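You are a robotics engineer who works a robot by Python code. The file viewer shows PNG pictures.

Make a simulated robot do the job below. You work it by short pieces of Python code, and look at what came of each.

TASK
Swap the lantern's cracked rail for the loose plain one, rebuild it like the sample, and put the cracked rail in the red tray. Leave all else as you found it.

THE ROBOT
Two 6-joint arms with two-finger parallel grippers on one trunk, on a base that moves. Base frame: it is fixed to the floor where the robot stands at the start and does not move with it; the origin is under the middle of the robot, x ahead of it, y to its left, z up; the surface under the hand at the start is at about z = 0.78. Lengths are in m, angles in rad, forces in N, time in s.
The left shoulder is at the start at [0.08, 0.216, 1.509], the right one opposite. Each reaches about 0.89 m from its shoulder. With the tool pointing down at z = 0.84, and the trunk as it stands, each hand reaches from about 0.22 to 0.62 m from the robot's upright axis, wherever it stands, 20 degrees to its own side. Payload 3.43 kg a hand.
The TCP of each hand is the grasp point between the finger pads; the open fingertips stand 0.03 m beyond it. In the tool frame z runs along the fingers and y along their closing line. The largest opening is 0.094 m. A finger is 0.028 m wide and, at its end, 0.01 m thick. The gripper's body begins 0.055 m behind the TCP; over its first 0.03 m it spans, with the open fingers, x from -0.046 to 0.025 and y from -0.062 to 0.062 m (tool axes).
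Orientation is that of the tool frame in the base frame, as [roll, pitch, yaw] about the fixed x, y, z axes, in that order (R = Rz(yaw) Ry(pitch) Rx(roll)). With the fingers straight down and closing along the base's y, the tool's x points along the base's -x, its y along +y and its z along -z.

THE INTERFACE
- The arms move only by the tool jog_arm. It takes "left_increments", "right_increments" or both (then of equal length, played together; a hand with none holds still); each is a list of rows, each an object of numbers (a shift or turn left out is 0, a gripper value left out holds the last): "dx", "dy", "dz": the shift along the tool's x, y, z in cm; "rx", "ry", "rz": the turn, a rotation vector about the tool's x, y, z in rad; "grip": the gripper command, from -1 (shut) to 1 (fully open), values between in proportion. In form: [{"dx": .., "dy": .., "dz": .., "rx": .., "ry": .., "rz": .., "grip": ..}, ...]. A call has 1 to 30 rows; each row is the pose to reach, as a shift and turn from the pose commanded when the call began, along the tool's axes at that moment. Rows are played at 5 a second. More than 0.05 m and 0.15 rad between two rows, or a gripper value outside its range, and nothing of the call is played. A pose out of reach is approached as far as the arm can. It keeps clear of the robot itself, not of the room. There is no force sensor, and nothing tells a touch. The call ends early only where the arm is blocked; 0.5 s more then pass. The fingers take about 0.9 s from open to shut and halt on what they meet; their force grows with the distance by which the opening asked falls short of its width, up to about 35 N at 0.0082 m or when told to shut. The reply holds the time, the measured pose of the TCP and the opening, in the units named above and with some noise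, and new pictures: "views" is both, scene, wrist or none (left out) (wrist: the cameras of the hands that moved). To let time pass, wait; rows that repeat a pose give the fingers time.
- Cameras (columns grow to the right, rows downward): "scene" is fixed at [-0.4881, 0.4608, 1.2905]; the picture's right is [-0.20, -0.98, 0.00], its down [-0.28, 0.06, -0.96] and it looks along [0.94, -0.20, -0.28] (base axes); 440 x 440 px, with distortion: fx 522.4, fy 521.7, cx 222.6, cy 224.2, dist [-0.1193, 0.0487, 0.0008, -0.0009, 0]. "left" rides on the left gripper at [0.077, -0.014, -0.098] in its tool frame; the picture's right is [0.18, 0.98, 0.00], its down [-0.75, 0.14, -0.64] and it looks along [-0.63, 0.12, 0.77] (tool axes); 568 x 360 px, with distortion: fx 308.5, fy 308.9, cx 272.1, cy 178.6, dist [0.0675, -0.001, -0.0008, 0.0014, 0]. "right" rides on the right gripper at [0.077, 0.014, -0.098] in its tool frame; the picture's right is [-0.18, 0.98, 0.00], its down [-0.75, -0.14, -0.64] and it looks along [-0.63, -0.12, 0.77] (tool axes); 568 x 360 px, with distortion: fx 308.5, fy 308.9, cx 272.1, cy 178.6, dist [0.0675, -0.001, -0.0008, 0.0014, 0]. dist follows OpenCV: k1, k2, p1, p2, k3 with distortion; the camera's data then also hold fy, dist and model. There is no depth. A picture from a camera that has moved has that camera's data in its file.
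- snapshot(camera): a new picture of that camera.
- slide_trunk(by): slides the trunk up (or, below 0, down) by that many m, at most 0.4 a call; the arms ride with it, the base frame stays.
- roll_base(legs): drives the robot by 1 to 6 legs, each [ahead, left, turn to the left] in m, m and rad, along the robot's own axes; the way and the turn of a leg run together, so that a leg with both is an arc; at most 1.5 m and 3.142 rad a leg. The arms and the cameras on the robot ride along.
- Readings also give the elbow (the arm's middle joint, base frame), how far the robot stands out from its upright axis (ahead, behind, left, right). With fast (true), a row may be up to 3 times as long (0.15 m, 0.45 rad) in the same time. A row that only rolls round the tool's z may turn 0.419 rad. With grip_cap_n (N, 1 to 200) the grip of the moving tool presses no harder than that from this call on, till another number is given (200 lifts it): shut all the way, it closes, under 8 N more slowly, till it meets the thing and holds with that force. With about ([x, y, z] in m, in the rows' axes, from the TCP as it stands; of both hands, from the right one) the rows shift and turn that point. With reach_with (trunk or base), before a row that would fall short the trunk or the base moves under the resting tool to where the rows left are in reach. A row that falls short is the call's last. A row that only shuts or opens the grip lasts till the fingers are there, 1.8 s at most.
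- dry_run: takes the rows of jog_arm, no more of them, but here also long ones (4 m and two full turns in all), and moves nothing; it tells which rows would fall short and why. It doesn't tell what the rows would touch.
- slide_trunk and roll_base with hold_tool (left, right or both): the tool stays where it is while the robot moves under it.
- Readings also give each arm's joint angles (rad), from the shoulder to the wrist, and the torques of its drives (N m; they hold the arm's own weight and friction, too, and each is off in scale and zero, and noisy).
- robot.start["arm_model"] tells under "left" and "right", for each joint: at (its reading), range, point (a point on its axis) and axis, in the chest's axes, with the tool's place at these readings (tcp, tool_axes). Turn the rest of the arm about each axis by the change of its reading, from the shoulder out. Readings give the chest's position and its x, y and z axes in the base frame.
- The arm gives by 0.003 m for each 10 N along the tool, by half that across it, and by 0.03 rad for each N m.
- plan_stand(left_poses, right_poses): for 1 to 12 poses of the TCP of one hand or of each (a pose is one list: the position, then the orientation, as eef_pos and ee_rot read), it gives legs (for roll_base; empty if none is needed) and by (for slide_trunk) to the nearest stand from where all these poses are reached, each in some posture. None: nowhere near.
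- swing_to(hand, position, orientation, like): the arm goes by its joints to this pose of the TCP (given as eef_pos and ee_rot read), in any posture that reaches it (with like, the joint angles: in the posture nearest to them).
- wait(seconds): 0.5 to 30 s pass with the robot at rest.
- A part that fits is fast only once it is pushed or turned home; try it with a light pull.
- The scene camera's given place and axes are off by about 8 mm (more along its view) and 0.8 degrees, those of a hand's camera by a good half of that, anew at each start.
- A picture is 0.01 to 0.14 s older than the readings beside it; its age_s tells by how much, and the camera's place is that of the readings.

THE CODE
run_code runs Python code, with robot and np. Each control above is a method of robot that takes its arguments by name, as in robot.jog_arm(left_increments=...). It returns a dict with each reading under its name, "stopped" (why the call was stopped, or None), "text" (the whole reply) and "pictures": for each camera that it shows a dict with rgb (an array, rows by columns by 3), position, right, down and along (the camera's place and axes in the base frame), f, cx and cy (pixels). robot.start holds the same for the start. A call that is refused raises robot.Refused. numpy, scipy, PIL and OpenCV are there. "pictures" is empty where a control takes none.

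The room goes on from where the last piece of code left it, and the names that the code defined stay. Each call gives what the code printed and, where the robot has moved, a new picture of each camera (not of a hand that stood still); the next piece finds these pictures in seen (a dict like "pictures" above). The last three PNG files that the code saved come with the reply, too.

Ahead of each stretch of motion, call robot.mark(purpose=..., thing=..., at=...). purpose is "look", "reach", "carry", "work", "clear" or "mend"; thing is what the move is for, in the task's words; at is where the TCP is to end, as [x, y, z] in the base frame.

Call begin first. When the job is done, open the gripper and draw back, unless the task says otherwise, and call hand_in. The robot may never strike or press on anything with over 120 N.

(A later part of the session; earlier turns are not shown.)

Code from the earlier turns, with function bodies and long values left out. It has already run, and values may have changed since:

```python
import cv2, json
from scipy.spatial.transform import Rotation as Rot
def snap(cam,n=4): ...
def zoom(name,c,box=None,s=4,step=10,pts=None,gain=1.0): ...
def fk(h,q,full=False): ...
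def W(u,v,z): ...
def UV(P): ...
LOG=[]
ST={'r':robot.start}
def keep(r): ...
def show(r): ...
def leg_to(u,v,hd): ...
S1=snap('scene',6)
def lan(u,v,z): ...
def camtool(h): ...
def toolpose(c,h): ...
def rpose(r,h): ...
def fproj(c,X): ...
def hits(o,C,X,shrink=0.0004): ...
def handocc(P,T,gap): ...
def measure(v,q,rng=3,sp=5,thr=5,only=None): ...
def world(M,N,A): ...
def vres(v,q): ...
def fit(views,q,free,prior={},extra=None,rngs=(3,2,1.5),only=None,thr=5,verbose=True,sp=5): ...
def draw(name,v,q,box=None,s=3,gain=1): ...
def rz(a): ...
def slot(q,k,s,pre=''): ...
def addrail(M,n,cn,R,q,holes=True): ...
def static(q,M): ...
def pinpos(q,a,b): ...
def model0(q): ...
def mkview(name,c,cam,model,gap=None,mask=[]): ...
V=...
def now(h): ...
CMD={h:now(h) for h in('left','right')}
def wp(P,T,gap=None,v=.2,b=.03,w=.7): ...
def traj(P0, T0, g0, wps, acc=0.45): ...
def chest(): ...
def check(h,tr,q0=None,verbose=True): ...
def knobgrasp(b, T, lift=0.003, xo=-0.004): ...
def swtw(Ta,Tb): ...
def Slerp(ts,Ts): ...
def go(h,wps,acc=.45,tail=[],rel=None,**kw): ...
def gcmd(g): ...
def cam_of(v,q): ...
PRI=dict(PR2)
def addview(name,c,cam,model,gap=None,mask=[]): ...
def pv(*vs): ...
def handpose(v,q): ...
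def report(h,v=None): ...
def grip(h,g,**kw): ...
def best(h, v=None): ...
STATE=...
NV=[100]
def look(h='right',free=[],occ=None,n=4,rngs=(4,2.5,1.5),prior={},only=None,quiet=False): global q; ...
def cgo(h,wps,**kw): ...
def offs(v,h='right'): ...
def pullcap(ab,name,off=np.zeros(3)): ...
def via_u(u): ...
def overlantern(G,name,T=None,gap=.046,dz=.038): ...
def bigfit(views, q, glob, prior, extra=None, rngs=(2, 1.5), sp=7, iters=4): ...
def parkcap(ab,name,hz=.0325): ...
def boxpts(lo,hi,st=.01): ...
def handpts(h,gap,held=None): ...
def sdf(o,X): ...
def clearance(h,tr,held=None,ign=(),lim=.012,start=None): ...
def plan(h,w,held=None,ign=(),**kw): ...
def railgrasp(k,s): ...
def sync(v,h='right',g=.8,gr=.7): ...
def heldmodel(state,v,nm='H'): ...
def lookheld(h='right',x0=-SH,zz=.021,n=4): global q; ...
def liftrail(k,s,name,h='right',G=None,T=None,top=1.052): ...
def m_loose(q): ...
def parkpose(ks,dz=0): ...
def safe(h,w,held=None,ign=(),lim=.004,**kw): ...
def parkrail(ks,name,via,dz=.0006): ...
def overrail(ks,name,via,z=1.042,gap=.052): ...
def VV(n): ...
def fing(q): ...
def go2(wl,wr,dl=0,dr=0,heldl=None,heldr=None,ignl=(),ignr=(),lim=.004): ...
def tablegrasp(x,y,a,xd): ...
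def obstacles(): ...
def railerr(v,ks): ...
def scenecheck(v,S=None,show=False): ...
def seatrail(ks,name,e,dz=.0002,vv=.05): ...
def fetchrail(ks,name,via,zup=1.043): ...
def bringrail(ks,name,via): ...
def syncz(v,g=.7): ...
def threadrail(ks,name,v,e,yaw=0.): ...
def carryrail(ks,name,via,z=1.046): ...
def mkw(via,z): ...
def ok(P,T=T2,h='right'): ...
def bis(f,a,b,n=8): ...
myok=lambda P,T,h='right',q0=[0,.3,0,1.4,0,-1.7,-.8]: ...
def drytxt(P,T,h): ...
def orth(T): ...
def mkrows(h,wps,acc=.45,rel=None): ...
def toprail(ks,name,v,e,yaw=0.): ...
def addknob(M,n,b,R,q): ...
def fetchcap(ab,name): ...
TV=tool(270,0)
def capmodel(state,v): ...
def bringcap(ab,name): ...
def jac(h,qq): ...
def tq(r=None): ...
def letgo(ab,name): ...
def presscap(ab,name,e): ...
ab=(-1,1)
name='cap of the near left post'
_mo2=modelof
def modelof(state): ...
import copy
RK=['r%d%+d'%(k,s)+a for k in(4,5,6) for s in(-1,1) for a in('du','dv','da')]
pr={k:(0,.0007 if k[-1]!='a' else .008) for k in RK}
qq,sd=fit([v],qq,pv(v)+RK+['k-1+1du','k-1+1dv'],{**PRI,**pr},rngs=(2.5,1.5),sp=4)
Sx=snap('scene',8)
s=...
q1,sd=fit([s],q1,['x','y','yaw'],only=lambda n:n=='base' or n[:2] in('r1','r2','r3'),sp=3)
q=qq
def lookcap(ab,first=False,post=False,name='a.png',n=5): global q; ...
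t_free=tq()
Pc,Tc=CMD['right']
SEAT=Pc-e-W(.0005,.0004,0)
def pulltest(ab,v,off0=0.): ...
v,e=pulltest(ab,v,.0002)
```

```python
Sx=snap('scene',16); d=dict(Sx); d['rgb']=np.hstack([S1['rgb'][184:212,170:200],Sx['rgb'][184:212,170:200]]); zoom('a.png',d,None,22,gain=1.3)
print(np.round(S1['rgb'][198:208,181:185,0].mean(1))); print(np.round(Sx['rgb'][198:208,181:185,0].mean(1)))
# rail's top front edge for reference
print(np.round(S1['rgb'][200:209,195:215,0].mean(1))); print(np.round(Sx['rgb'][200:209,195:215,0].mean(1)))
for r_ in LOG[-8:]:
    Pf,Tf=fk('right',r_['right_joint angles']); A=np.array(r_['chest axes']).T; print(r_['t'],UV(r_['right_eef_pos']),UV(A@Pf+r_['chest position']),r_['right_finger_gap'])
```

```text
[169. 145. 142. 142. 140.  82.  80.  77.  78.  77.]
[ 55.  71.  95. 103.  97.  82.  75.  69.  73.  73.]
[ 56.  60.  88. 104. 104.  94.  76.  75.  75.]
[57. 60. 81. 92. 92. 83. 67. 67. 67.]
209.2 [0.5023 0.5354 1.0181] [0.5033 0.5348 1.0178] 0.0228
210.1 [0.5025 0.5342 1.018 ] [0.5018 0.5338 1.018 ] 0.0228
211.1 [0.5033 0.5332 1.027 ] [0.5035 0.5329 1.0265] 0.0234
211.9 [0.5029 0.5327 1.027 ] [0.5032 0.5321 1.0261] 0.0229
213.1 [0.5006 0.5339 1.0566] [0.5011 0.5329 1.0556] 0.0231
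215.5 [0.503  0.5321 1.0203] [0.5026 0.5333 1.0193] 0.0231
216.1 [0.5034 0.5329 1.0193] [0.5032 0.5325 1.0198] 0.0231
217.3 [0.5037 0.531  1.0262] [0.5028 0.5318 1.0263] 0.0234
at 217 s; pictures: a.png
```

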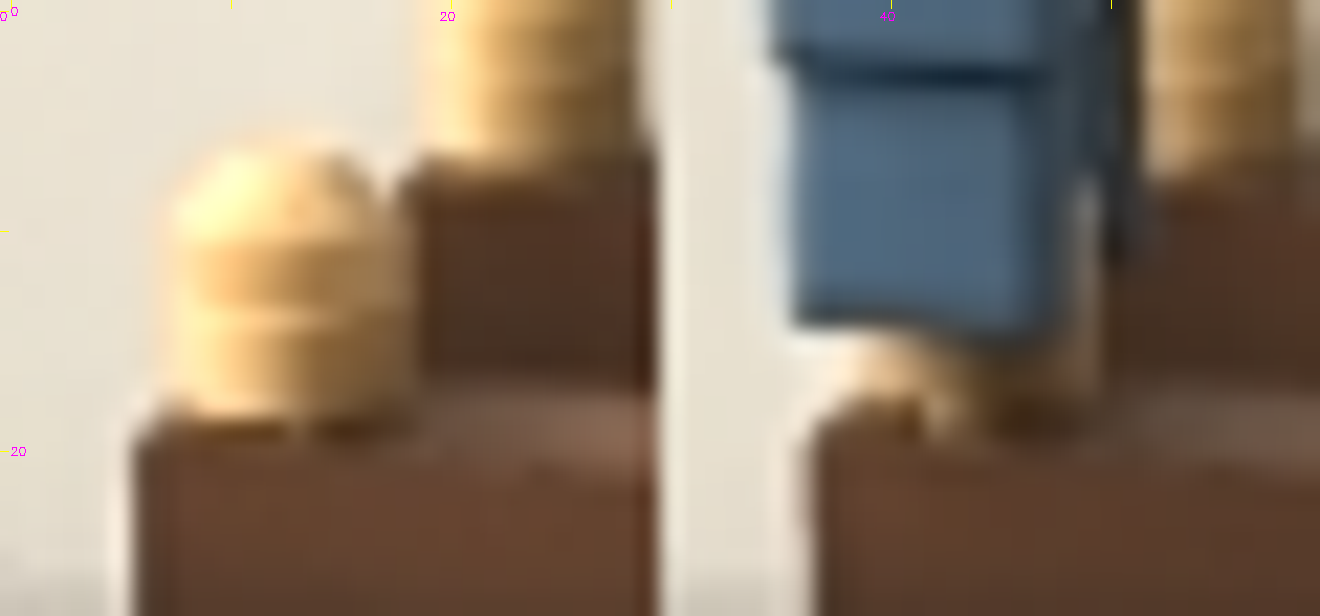

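```python
Pc,Tc=CMD['right']; U=Pc+[0,0,.030]+W(0,.0005,0)
robot.mark(purpose='mend',thing=name,at=[float(a) for a in U])
grip('right',0,grip_cap_n=200)
r=cgo('right',[wp(U,Tc,v=.05)]); v,e=lookcap(ab,post=True); print(tq())
```

```text
right gap 0.0229 t 217.9 None
right rows 4 t 219.1 stopped None uvz [0.504  0.5314 1.0571] err mm [ 2.07 -1.2   0.85] mrad [ 2.3  1.2 -1. ] gap 0.0228 chest z 1.5079
R148 662 med|e| 0.23; 
 true-cmd [ 0.6 -0.8 -0.1] tilt [-0.5 -0.6 -1.4] {'Hx': 0.86, 'Hy': 0.24, 'Hz': 40.19, 'k-1+1du': 0.42, 'k-1+1dv': -0.0}  CAP - SEAT mm [-0.3  -2.27 31.05]
[ 2.29 19.91  9.27 -0.17  0.16 -0.27]
at 219 s; pictures: scene, right, a.png
```

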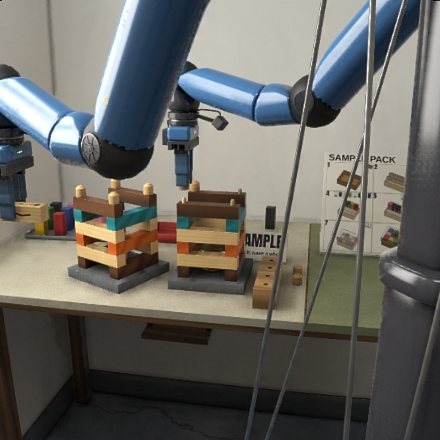

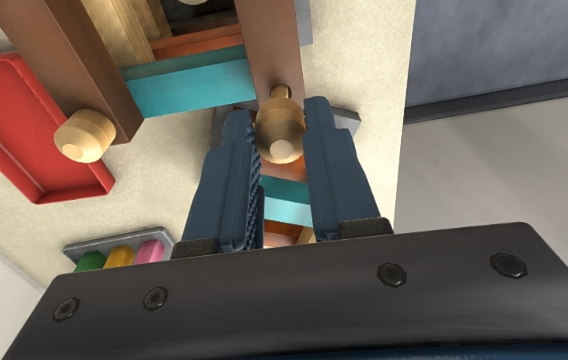

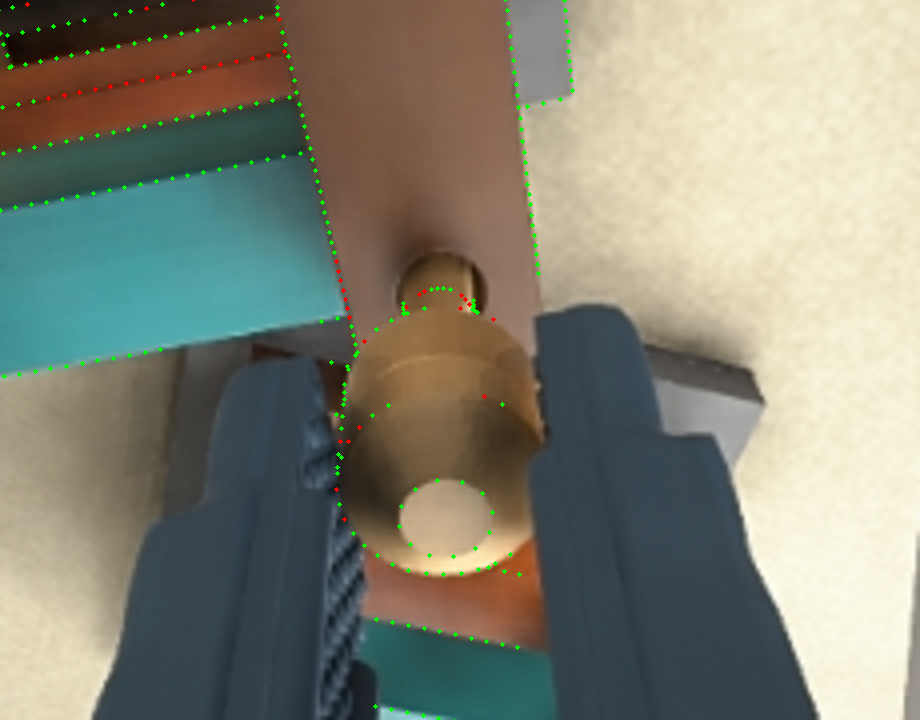

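```python
Sx=snap('scene',20); zoom('a.png',Sx,(170,178,200,208),30,step=5,gain=1.2)
def edges(img,row,x0,x1):
    p=img[row,x0:x1].astype(float); g=np.linalg.norm(np.diff(p,axis=0),axis=1); return np.round(g).astype(int)
for row in (186,187,188,197,198,199,200): print(row,edges(Sx['rgb'],row,174,190), np.round(Sx['rgb'][row,174:190,0]-Sx['rgb'][row,174:190,2]).astype(int))
cs=cam_of(V[0],q); M=v['model'](q); f=pinpos(q,-1,1)
print('post axis px',fproj(cs,np.array([f+[0,0,.008],f+[0,0,.036]])),'cap by hand cam',fproj(cs,M['held'][1][None]-[0,0,.005]))
```

```text
186 [  7  36  19  13  42  27  24  30  21  10   7   6   7  35 125] [16 12  6  5 11 20 24 22 16 11  7  5  8 16 31 53]
187 [ 5  8  4 16 59 36 26 26 26 18 16  4 12 24 98] [18 16 16 19 29 41 48 47 41 35 30 28 30 35 43 57]
188 [  2   3   3  17  56  31  21  29  26  19  16   7   5  26 101] [19 18 19 23 33 46 54 54 50 44 41 38 39 41 46 57]
197 [  0   2   1   0   1   3   7  30  13  89  14  48  15 193  23] [18 18 18 19 18 19 21 29 44 54 51 37 26 21 23 27]
198 [  0   1   1   0   0   4  10  73  51 121  13  99   7 194  24] [18 18 18 18 18 19 22 36 56 68 62 44 29 22 22 26]
199 [  0   1   0   1   1   4  11  78  76 109  45 119  18 192  24] [18 18 18 18 19 20 25 40 63 74 67 49 32 24 23 25]
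200 [  1   0   3   2  15  11  11  90  84  99  43 113  23 185  26] [19 18 19 19 21 22 28 43 65 75 68 51 35 27 26 28]
post axis px [[182.891  198.6485]
 [182.7145 186.6911]] cap by hand cam [[183.6948 186.4766]]
at 219 s; pictures: a.png
```

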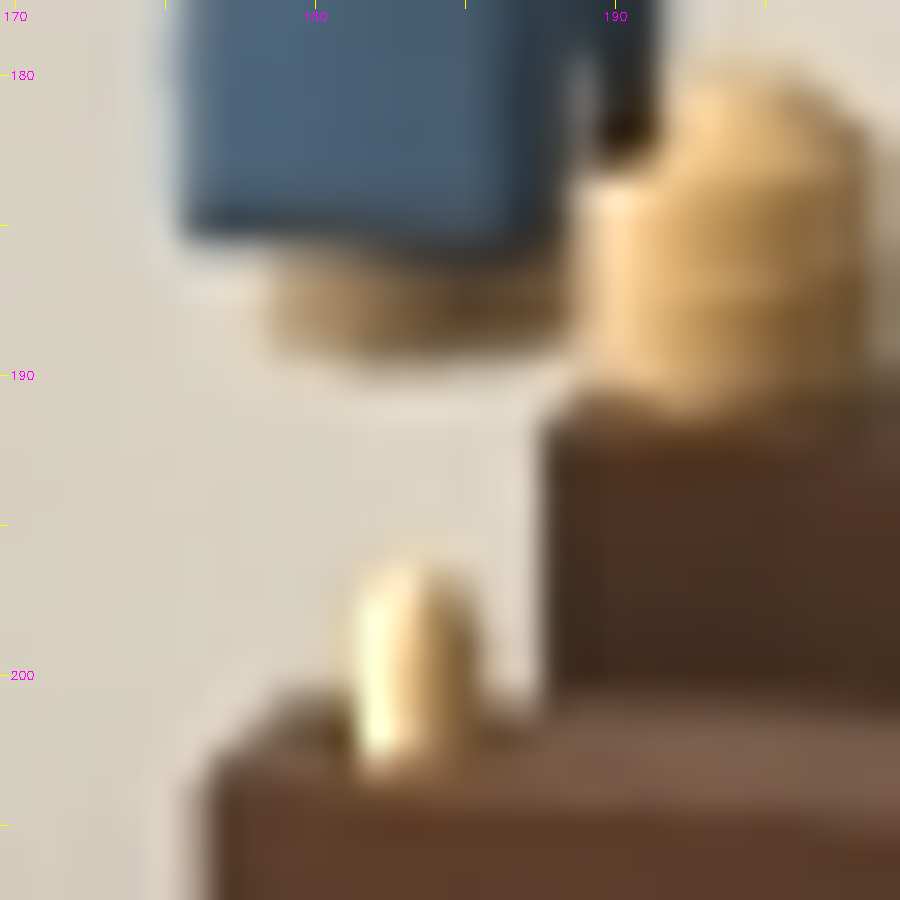

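```python
d=dict(Sx); d['rgb']=np.hstack([S1['rgb'][172:300,162:258],Sx['rgb'][172:300,162:258]]); zoom('a.png',d,None,7)
s=mkview('Sx',Sx,'scene',modelof(STATE),mask=[[(280,200),(300,200),(272,330),(262,330)],[(60,100),(155,100),(150,182),(70,182)],[(170,140),(192,140),(192,190),(170,190)]])
for S_,nm in((S1,'start'),(Sx,'now')):
    s=dict(s,c=S_); s.pop('img',None)
    q1,_=fit([s],q,['scene0','scene1'],only=lambda n:n[0]=='s' or n=='block',sp=3,verbose=False); q1,sd=fit([s],q1,['x','y','yaw'],only=lambda n:n=='base',sp=2,verbose=False); print(nm,'base',UV([q1['x']-q['x'],q1['y']-q['y'],0])*1000,q1['yaw']-q['yaw'])
```

```text
start base [-0.568  -0.2627  0.    ] 0.004818153375770573
now base [-0.505  -0.2562  0.    ] 0.004331198530280911
at 219 s; pictures: a.png
```

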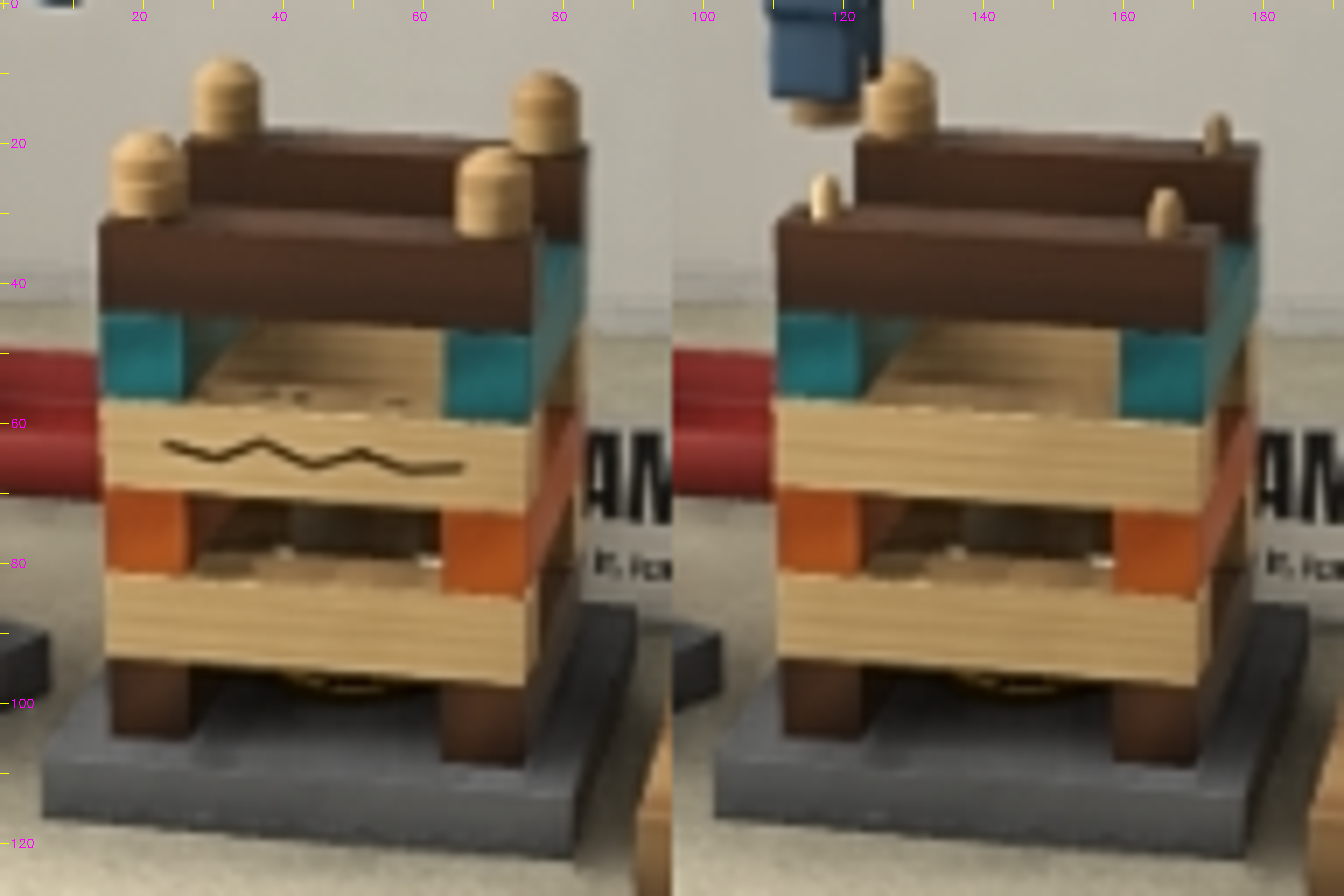

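```python
t_free=tq(); Pc,Tc=CMD['right']; SEAT=Pc+W(-.0004,.0017,-.031); off0=offs(v)[2]
robot.mark(purpose='work',thing=name,at=[float(a) for a in SEAT])
r=cgo('right',[wp(SEAT+[0,0,.022],Tc,v=.03,b=.003),wp(SEAT-[0,0,.016],Tc,v=.02)],tail=[0,0]); print(t_free,tq())
q['k-1+1du']=0.;q['k-1+1dv']=0.; q['Hz']-=.002
v,e=lookcap(ab,name='b.png'); Sx=snap('scene',12); d=dict(Sx); d['rgb']=np.hstack([S1['rgb'][184:212,170:200],Sx['rgb'][184:212,170:200]]); zoom('a.png',d,None,22,gain=1.3)
```

```text
right rows 14 t 221.9 stopped None uvz [0.5039 0.5344 1.0167] err mm [2.37 0.06 7.51] mrad [ 9.  -1.8 -1.3] gap 0.0228 chest z 1.5085
[ 2.29 19.91  9.27 -0.17  0.16 -0.27] [ 2.11 11.52  3.91 -0.23  0.19 -0.23]
R149 605 med|e| 0.27; 
 true-cmd [0.7 1.4 8.2] tilt [ 9.3 -5.5  0.5] {'Hx': 1.8, 'Hy': 0.29, 'Hz': 38.82}  CAP - SEAT mm [-0.03  1.06 -6.37]
at 222 s; pictures: scene, right, b.png, a.png
```

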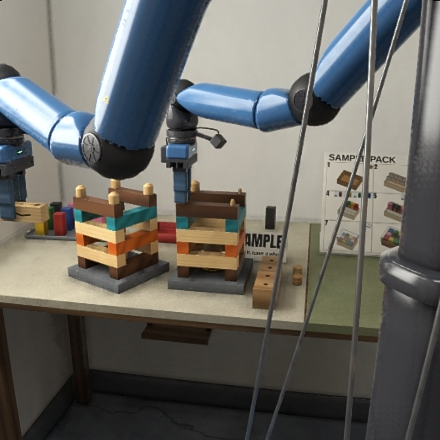

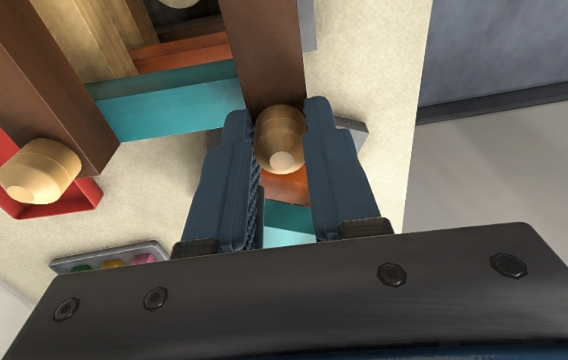

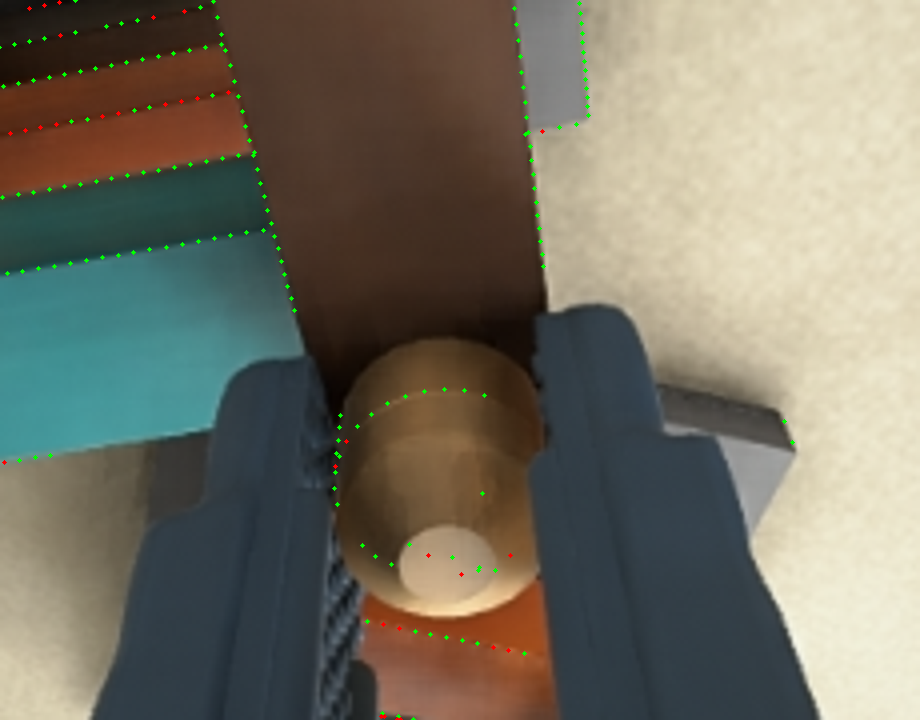

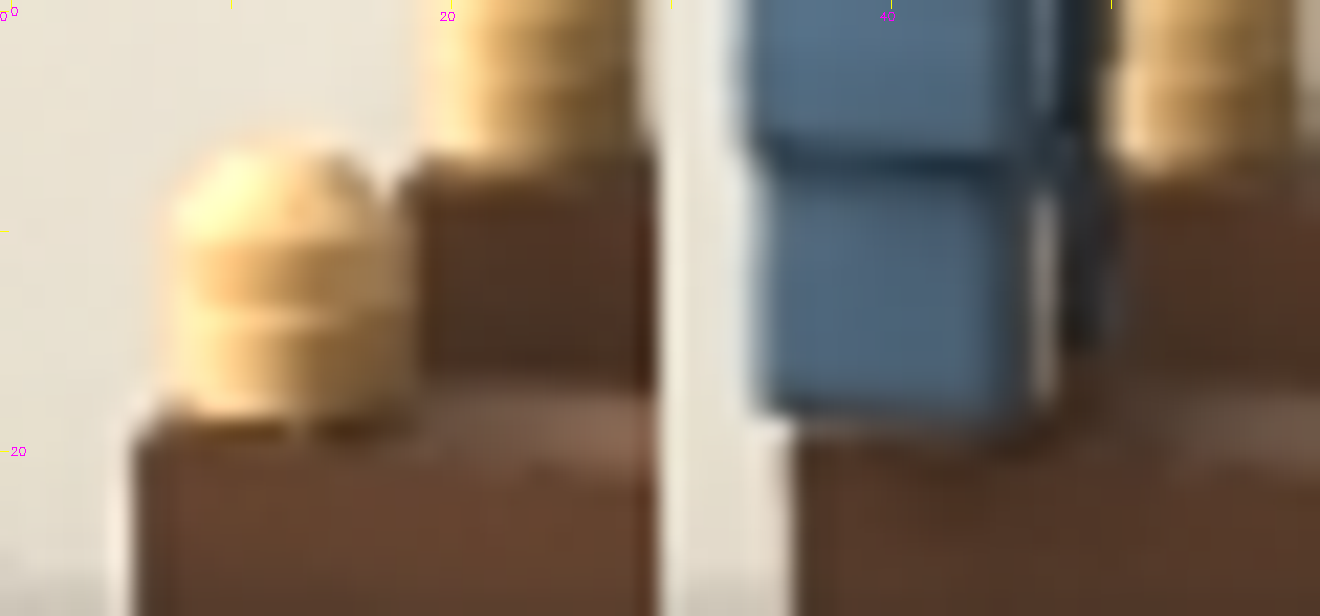

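```python
q.update(Hx=.0006,Hy=.0001,Hz=.0325); v,e=lookcap(ab,name='b.png'); vp=v
Pc,Tc=CMD['right']; N=Pc+[0,0,offs(v)[2]-off0]
def rise(va,vb): return (handpose(vb,q)[0]-handpose(va,q)[0])[2]
def flow(a,b,box):
    x0,y0,x1,y1=box; A=np.float32(a['rgb'].mean(-1)); B=np.float32(b['rgb'].mean(-1)); m=np.zeros(A.shape,np.uint8); m[y0:y1,x0:x1]=1
    w=np.eye(2,3,dtype=np.float32)
    try: _,w=cv2.findTransformECC(A[y0:y1,x0:x1].copy(),B[y0:y1,x0:x1].copy(),w,cv2.MOTION_TRANSLATION,(3,100,1e-6),None,1)
    except Exception as ex: return 'fail'
    return np.round(w[:,2],2)
cgo('right',[wp(N-[0,0,.0007],Tc,v=.03)],tail=[0]); print(tq()); v1,e=lookcap(ab,name='a.png')
cgo('right',[wp(N+[0,0,.0018],Tc,v=.01)],tail=[0,0]); print(tq()); v2,e=lookcap(ab,name='c.png')
for a,b in((vp,v1),(v1,v2)): print('far cap',flow(a['c'],b['c'],(5,125,95,210)),'teal',flow(a['c'],b['c'],(90,60,220,135)),'base',flow(a['c'],b['c'],(295,10,330,65)),'held',flow(a['c'],b['c'],(262,100,300,172)))
```

```text
R150 637 med|e| 0.27; 
 true-cmd [0.8 1.5 8.1] tilt [ 8.7 -5.1 -0. ] {'Hx': 0.92, 'Hy': 0.15, 'Hz': 32.2}  CAP - SEAT mm [0.15 1.99 0.21]
right rows 3 t 223.2 stopped None uvz [0.5026 0.5345 1.017 ] err mm [1.09 0.17 0.25] mrad [ 3.3  0.5 -1.1] gap 0.023 chest z 1.5083
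[ 1.53 18.86  8.27 -0.19 -0.09 -0.14]
R151 639 med|e| 0.26; 
 true-cmd [0.9 0.6 0.7] tilt [ 3.2 -2.2 -0.9] {'Hx': 0.86, 'Hy': 0.15, 'Hz': 32.33}  CAP - SEAT mm [0.14 0.97 0.17]
right rows 4 t 224.0 stopped None uvz [0.5021 0.5337 1.0169] err mm [ 0.62 -0.65 -2.34] mrad [ 2.6  2.9 -1. ] gap 0.023 chest z 1.5083
[ 2.38 22.43  9.58 -0.04  0.18 -0.18]
R152 645 med|e| 0.27; 
 true-cmd [ 0.6 -0.3 -1.8] tilt [ 0.2 -1.5 -0.6] {'Hx': 0.68, 'Hy': 0.13, 'Hz': 32.67}  CAP - SEAT mm [-0.18  0.11 -0.2 ]
far cap [1.07 2.16] teal [0.57 2.28] base [-0.09  2.13] held [-0.04 -0.11]
far cap [0.6  1.68] teal [0.49 2.06] base [-0.69  2.27] held [-0.03 -0.17]
at 224 s; pictures: scene, b.png, a.png, c.png
```

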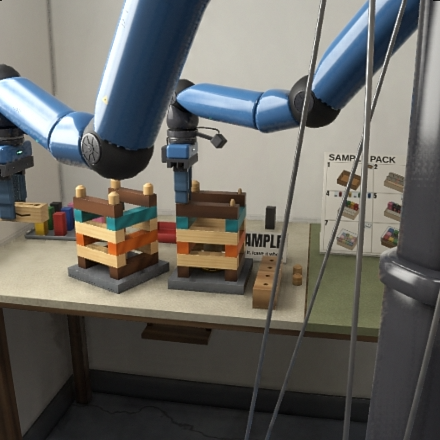

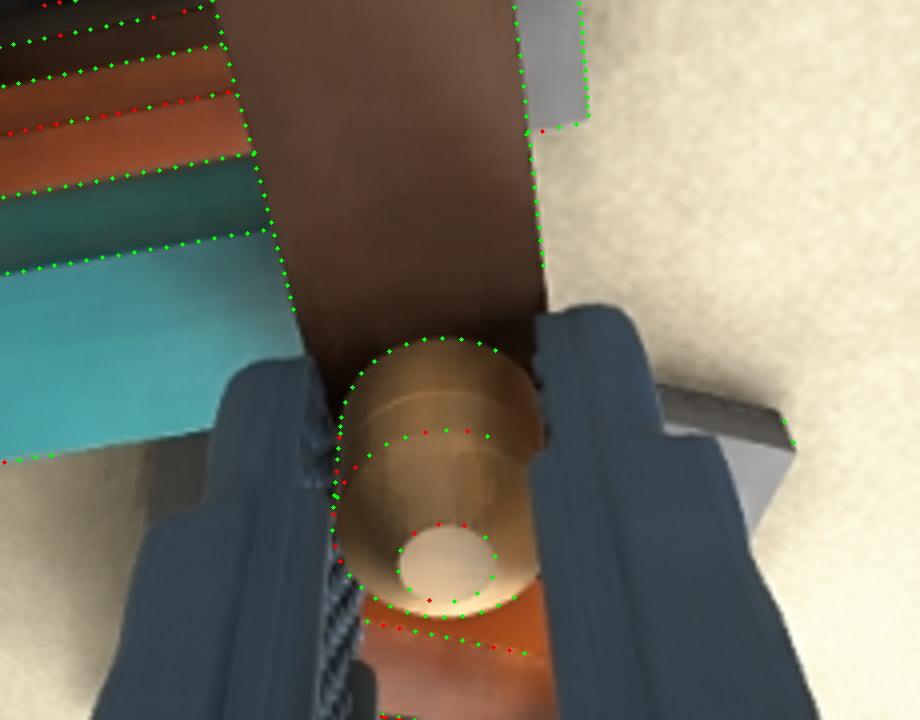

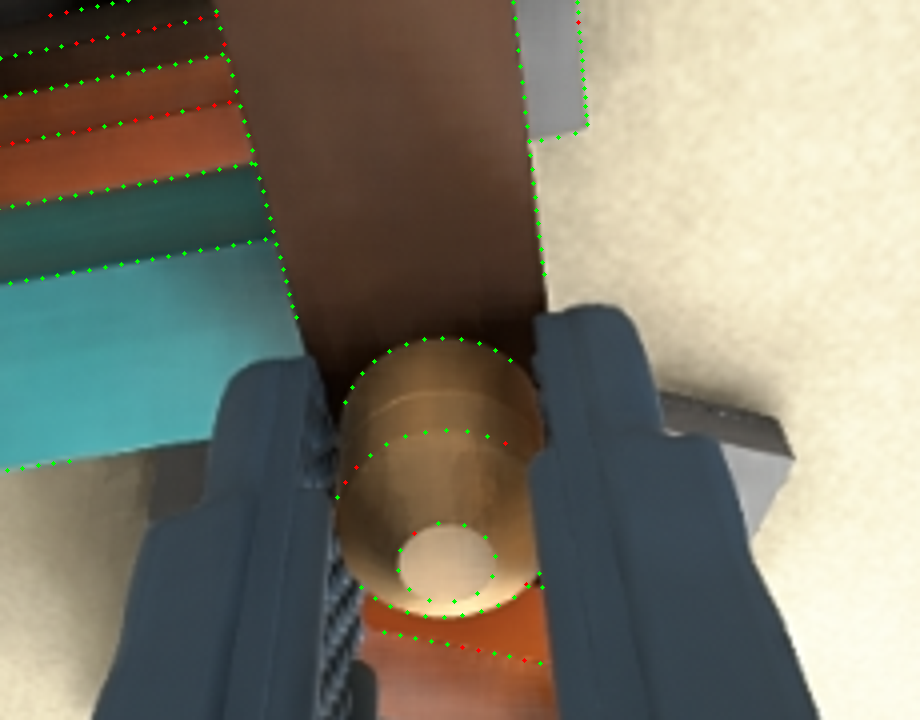

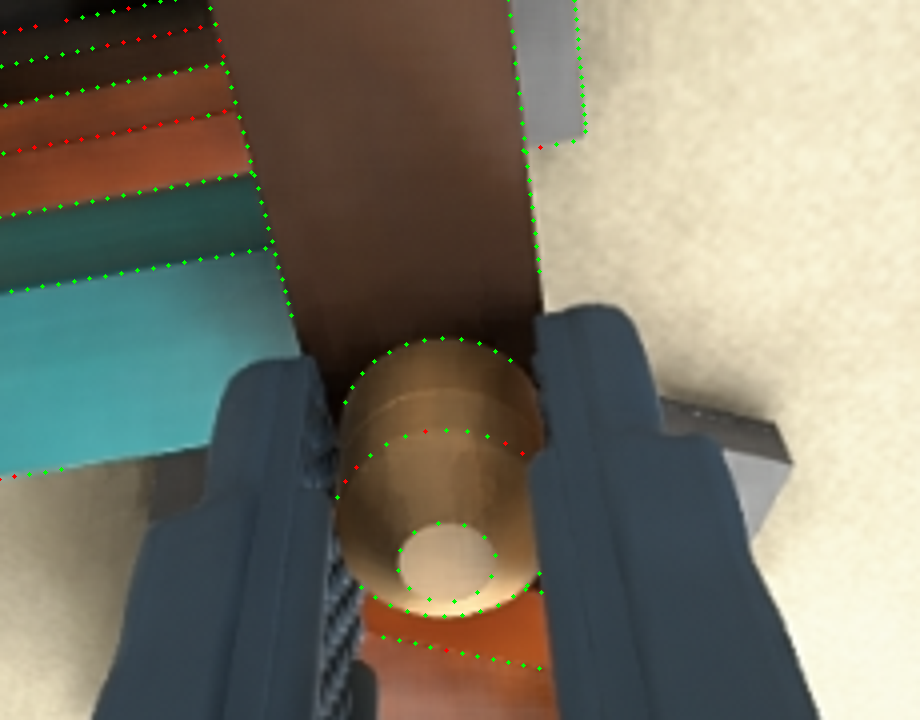

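```python
def letgo(ab,name,N):
    robot.mark(purpose='clear',thing=name,at=[float(a) for a in CMD['right'][0]+[0,0,.03]])
    cgo('right',[wp(N-[0,0,.0005],CMD['right'][1],v=.03)],tail=[.042,.042,.042]); STATE['caps'][ab]=('on',None)
    k='k%+d%+d'%ab; q[k+'du']=0.; q[k+'dv']=0.; print('gap',ST['r']['right_finger_gap'])
letgo(ab,name,N)
v=fetchcap((1,-1),'cap of the far right post')
s=snap('scene',8); d=dict(s); d['rgb']=np.vstack([S1['rgb'][172:212,170:252],s['rgb'][172:212,170:252]]); zoom('b.png',d,None,12)
v,e=bringcap((1,-1),'cap of the far right post')
Sx=snap('scene',16); zoom('c.png',Sx,(225,168,255,198),30,step=5,gain=1.2)
cs=cam_of(V[0],q); f=pinpos(q,1,-1); P,T=handpose(v,q)
print('post axis px',fproj(cs,np.array([f+[0,0,.008],f+[0,0,.04]])),'cap',fproj(cs,v['model'](q)['held'][1][None]-[0,0,.008]))
```

```text
right rows 4 t 225.3 stopped None uvz [0.5022 0.5339 1.0165] err mm [ 0.73 -0.41 -0.35] mrad [ 2.4  2.9 -1.1] gap 0.0417 chest z 1.5083
gap 0.0417
 close: {('tips', 'r6-1'): (0.0088, 0.0), ('tips', 'k-1+1'): (0.0084, 0.0), ('tips', 'k-1+1o'): (0.0118, 0.0)}
right rows 15 t 229.0 stopped None uvz [0.5596 0.2672 0.8488] err mm [ 0.09 -0.   -0.33] mrad [ 5.7 -6.1 -1.6] gap 0.0438 chest z 1.5083
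R153 235 med|e| 0.18; 
 view dev [-3.5  0.3  1.  -0.7 -0.8  0.2] true-cmd mm [-0.3 -1.  -0.2] mrad [ 2.4 -7.2 -0.6] {'c1x': (np.float64(0.6762), np.float64(0.0001)), 'c1y': (np.float64(0.0102), np.float64(0.0001)), 'c2x': (np.float64(0.6191), np.float64(0.0001)), 'c2y': (np.float64(0.0317), np.float64(0.0001))}
right rows 4 t 230.3 stopped None uvz [0.5598 0.2682 0.8139] err mm [ 0.43  1.08 -0.24] mrad [ 4.5 -5.2 -1.9] gap 0.0438 chest z 1.5083
right gap 0.023 t 231.2 None
 close: {}
right rows 11 t 233.8 stopped None uvz [0.6168 0.419  1.0553] err mm [ 0.69 -0.22  0.27] mrad [ 3.6  0.8 -0.7] gap 0.023 chest z 1.5083
R154 850 med|e| 0.20; 
 true-cmd [-0.5 -0.5  0.5] tilt [ 1.5  0.9 -1.2] {'Hx': -0.05, 'Hy': 0.13, 'Hz': 34.36, 'k+1-1du': -0.2, 'k+1-1dv': 0.04}  CAP - SEAT mm [-0.49 -0.48 36.26]
post axis px [[239.6007 189.8123]
 [239.8048 177.0273]] cap [[239.9434 177.5797]]
at 234 s; pictures: scene, right, b.png, a.png, c.png
```

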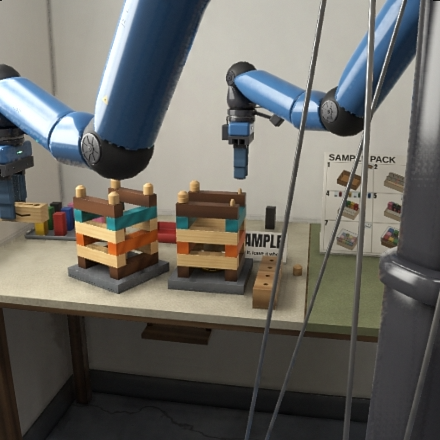

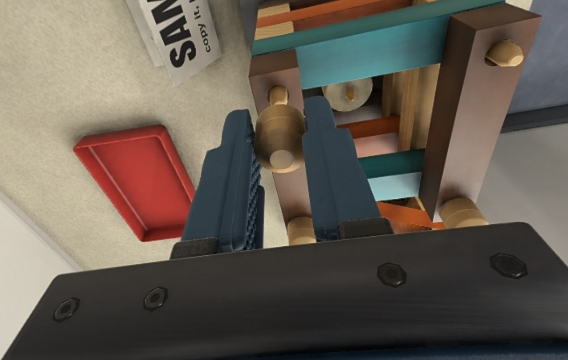

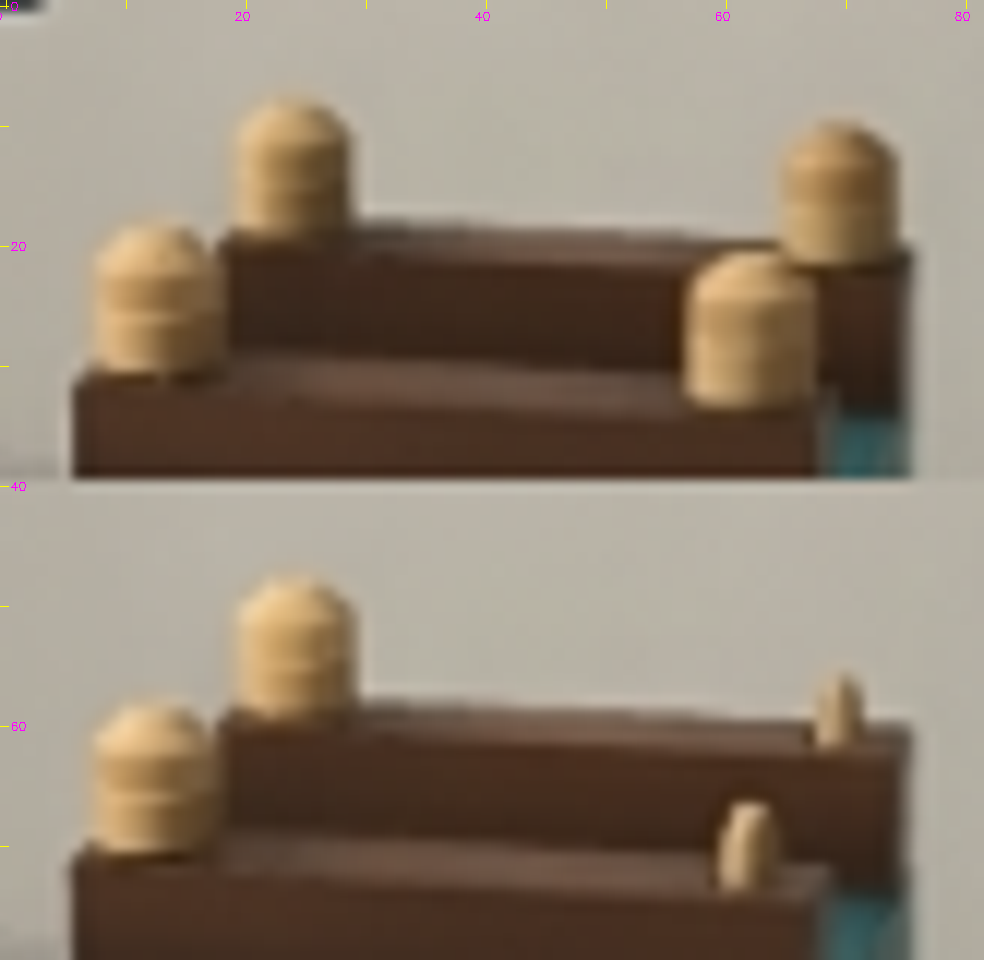

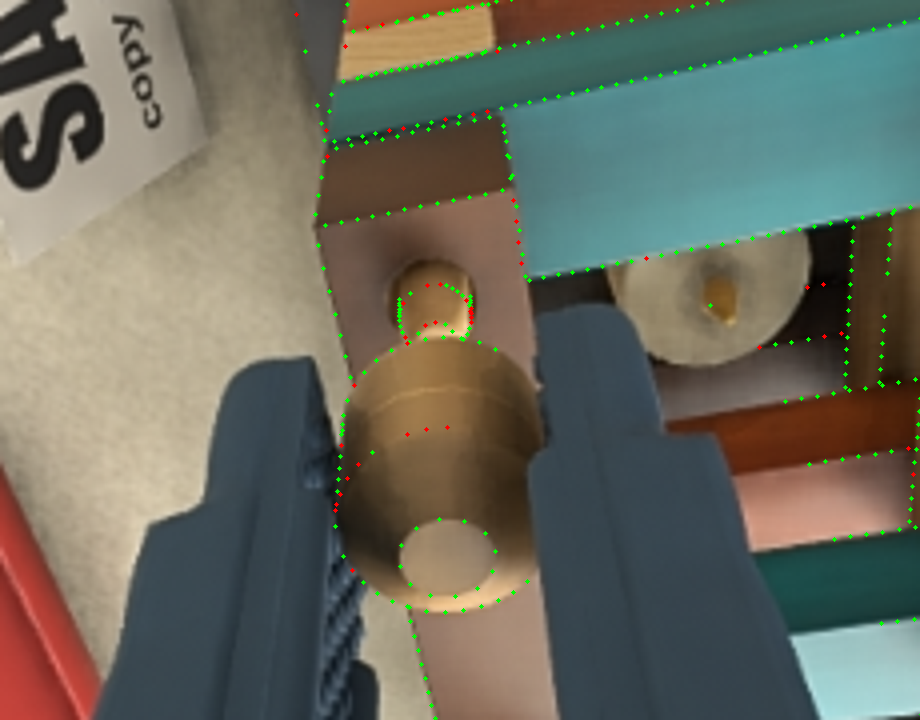

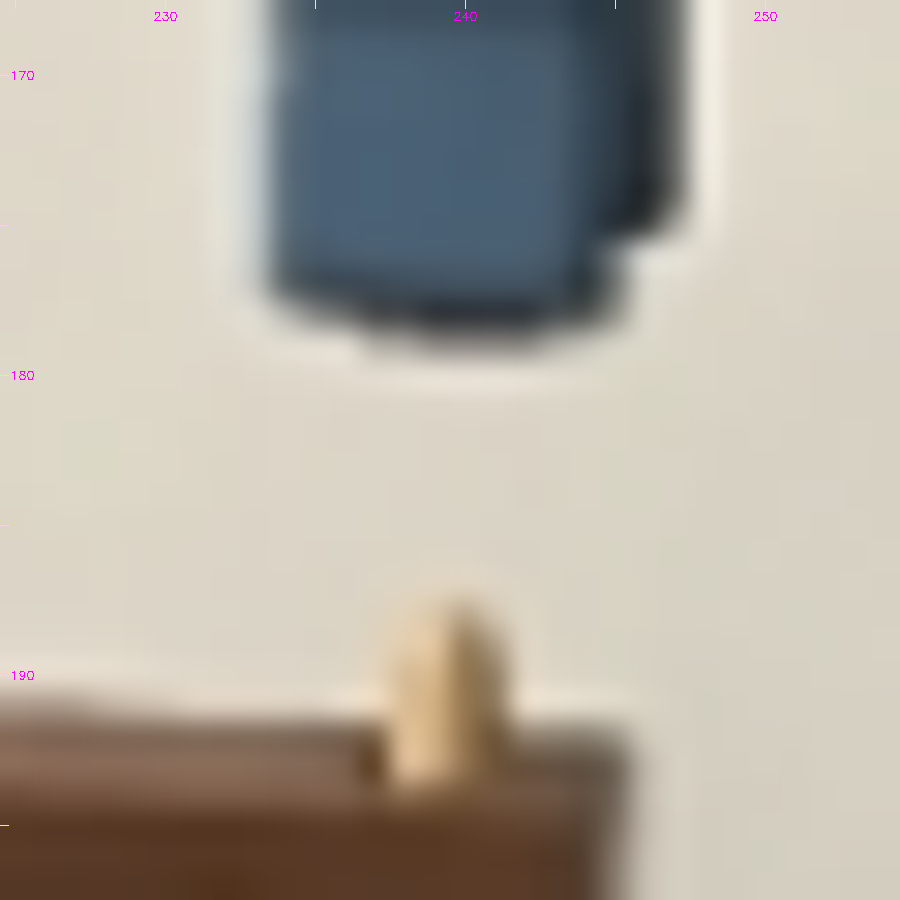

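```python
def presscap(ab,name,v,e):
    t_free=tq(); Pc,Tc=CMD['right']; SEAT=Pc-e-W(.0003,.0005,0); off0=offs(v)[2]
    robot.mark(purpose='work',thing=name,at=[float(a) for a in SEAT])
    r=cgo('right',[wp(SEAT+[0,0,.024],Tc,v=.04,b=.003),wp(SEAT-[0,0,.0105],Tc,v=.022)],tail=[0,0]); print(t_free,tq())
    q['Hz']-=.001; v,e=lookcap(ab,name='b.png'); assert not r['stopped'] and abs(e[2])<.001,'not home'
    N=CMD['right'][0]+[0,0,offs(v)[2]-off0]
    cgo('right',[wp(N-[0,0,.001],Tc,v=.03,b=0),wp(N+[0,0,.0017],Tc,v=.008)],tail=[0,0]); print(tq())
    v,e=lookcap(ab,name='c.png'); print('held back by mm',(off0-offs(v)[2])*1000); return v,e,N
v,e,N=presscap((1,-1),'cap of the far right post',v,e)
```

```text
right rows 12 t 236.2 stopped None uvz [0.6178 0.4188 1.0162] err mm [ 1.44 -0.38  7.97] mrad [10.1 -1.7 -1.1] gap 0.023 chest z 1.5089
[ 2.76 17.9   8.9   0.    0.26 -0.25] [ 1.94 10.1   3.12 -0.19  0.11 -0.21]
R155 733 med|e| 0.18; 
 true-cmd [ 1.1 -0.1  8.7] tilt [ 9.9 -2.7 -2.6] {'Hx': 0.34, 'Hy': 0.16, 'Hz': 31.71}  CAP - SEAT mm [ 1.45 -0.23  0.32]
right rows 6 t 237.5 stopped None uvz [0.6184 0.4187 1.0178] err mm [ 2.04 -0.41 -0.32] mrad [ 2.1  4.6 -3. ] gap 0.023 chest z 1.5088
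[ 1.4  20.3   9.86 -0.11  0.02 -0.24]
R156 756 med|e| 0.18; 
 true-cmd [ 1.4 -0.1 -1. ] tilt [ 3.7  1.9 -2.9] {'Hx': 0.36, 'Hy': 0.21, 'Hz': 31.66}  CAP - SEAT mm [ 1.48 -0.37  0.6 ]
held back by mm 1.468752328414702
at 238 s; pictures: scene, right, b.png, c.png
```

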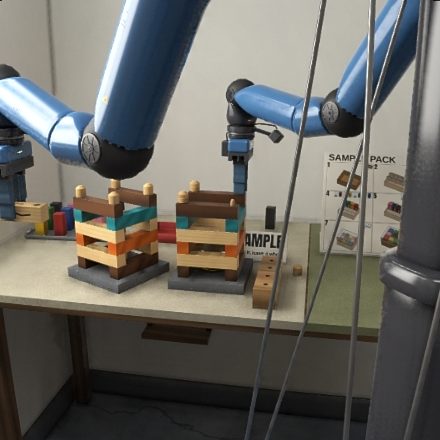

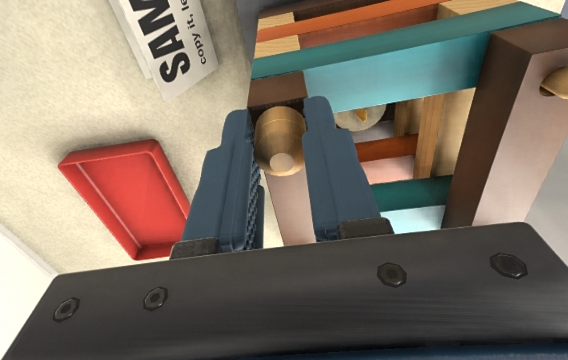

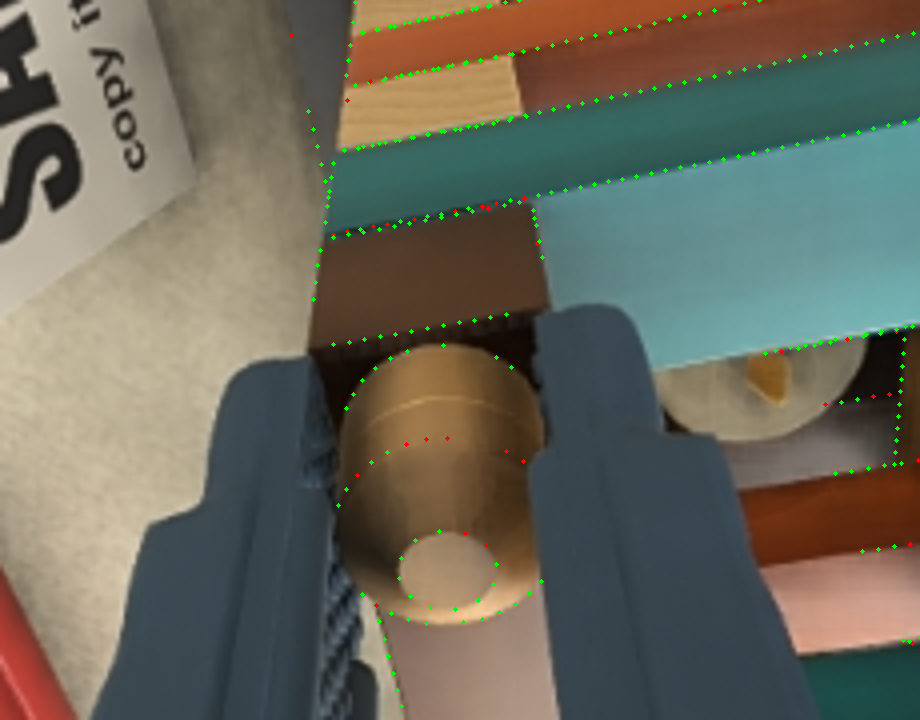

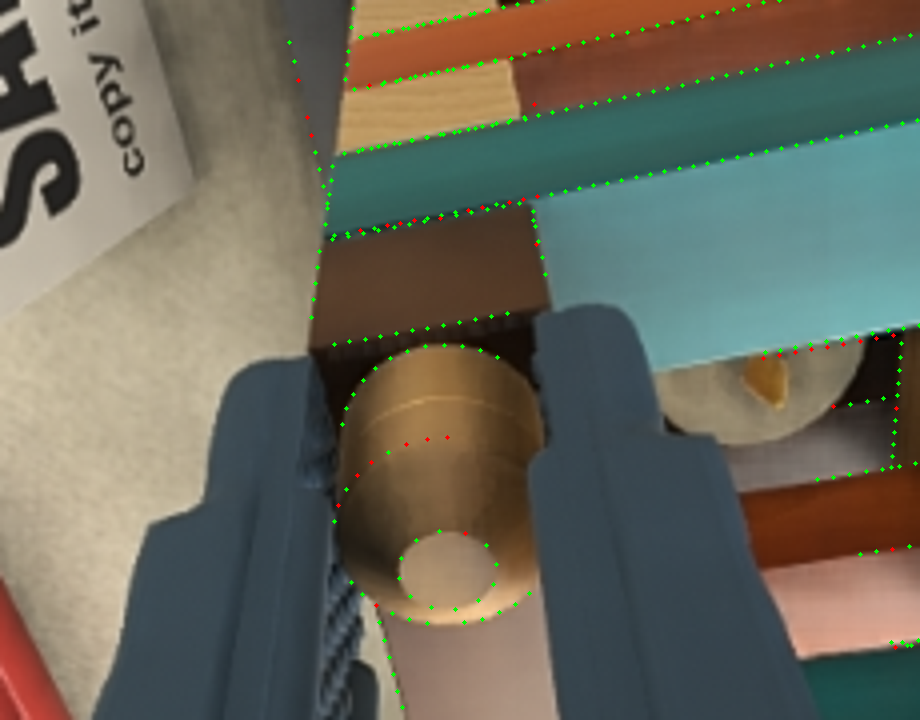

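```python
letgo((1,-1),'cap of the far right post',N)
v=fetchcap((-1,-1),'cap of the near right post')
s=snap('scene',8); d=dict(s); d['rgb']=np.vstack([S1['rgb'][172:212,170:252],s['rgb'][172:212,170:252]]); zoom('b.png',d,None,12)
v,e=bringcap((-1,-1),'cap of the near right post')
Sx=snap('scene',16); zoom('c.png',Sx,(218,178,248,208),30,step=5,gain=1.2)
f=pinpos(q,-1,-1); print('post axis px',fproj(cs,np.array([f+[0,0,.008],f+[0,0,.04]])),'cap',fproj(cs,v['model'](q)['held'][1][None]-[0,0,.008]))
```

```text
right rows 4 t 238.7 stopped None uvz [0.618  0.4184 1.0173] err mm [ 1.63 -0.8   1.36] mrad [ 2.   4.7 -2.7] gap 0.0419 chest z 1.5087
gap 0.0419
 close: {('tips', 'r6+1'): (0.0083, 0.0), ('tips', 'k+1-1'): (0.0089, 0.5), ('tips', 'k+1-1o'): (0.0116, 2.0)}
right rows 12 t 241.7 stopped None uvz [0.6213 0.2679 0.8479] err mm [ 0.97 -1.4  -1.28] mrad [-2.5  1.5 -1. ] gap 0.0436 chest z 1.5087
R157 168 med|e| 0.19; 
 view dev [-2.3 -0.4  0.5  0.4  0.5  0.1] true-cmd mm [ 1.2 -0.8 -1.1] mrad [-4.6  0.2 -0.5] {'c1x': (np.float64(0.6759), np.float64(0.0001)), 'c1y': (np.float64(0.0101), np.float64(0.0001))}
right rows 4 t 242.9 stopped None uvz [0.621  0.2696 0.8153] err mm [0.84 0.55 1.14] mrad [-4.5  3.2 -2.1] gap 0.0436 chest z 1.5087
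right gap 0.0229 t 244.1 None
 close: {}
right rows 11 t 246.7 stopped None uvz [0.5017 0.4211 1.0553] err mm [-0.41  1.91  0.34] mrad [ 1.3  4.2 -0.2] gap 0.0229 chest z 1.5087
R158 840 med|e| 0.24; 
 true-cmd [-0.1  2.5  0.7] tilt [ 1.9  0.8 -1.8] {'Hx': 0.25, 'Hy': 0.12, 'Hz': 34.86, 'k-1-1du': -0.53, 'k-1-1dv': -0.13}  CAP - SEAT mm [ 0.24  2.49 35.96]
post axis px [[232.2081 201.154 ]
 [232.3777 187.2628]] cap [[231.3128 187.905 ]]
at 247 s; pictures: scene, right, b.png, a.png, c.png
```

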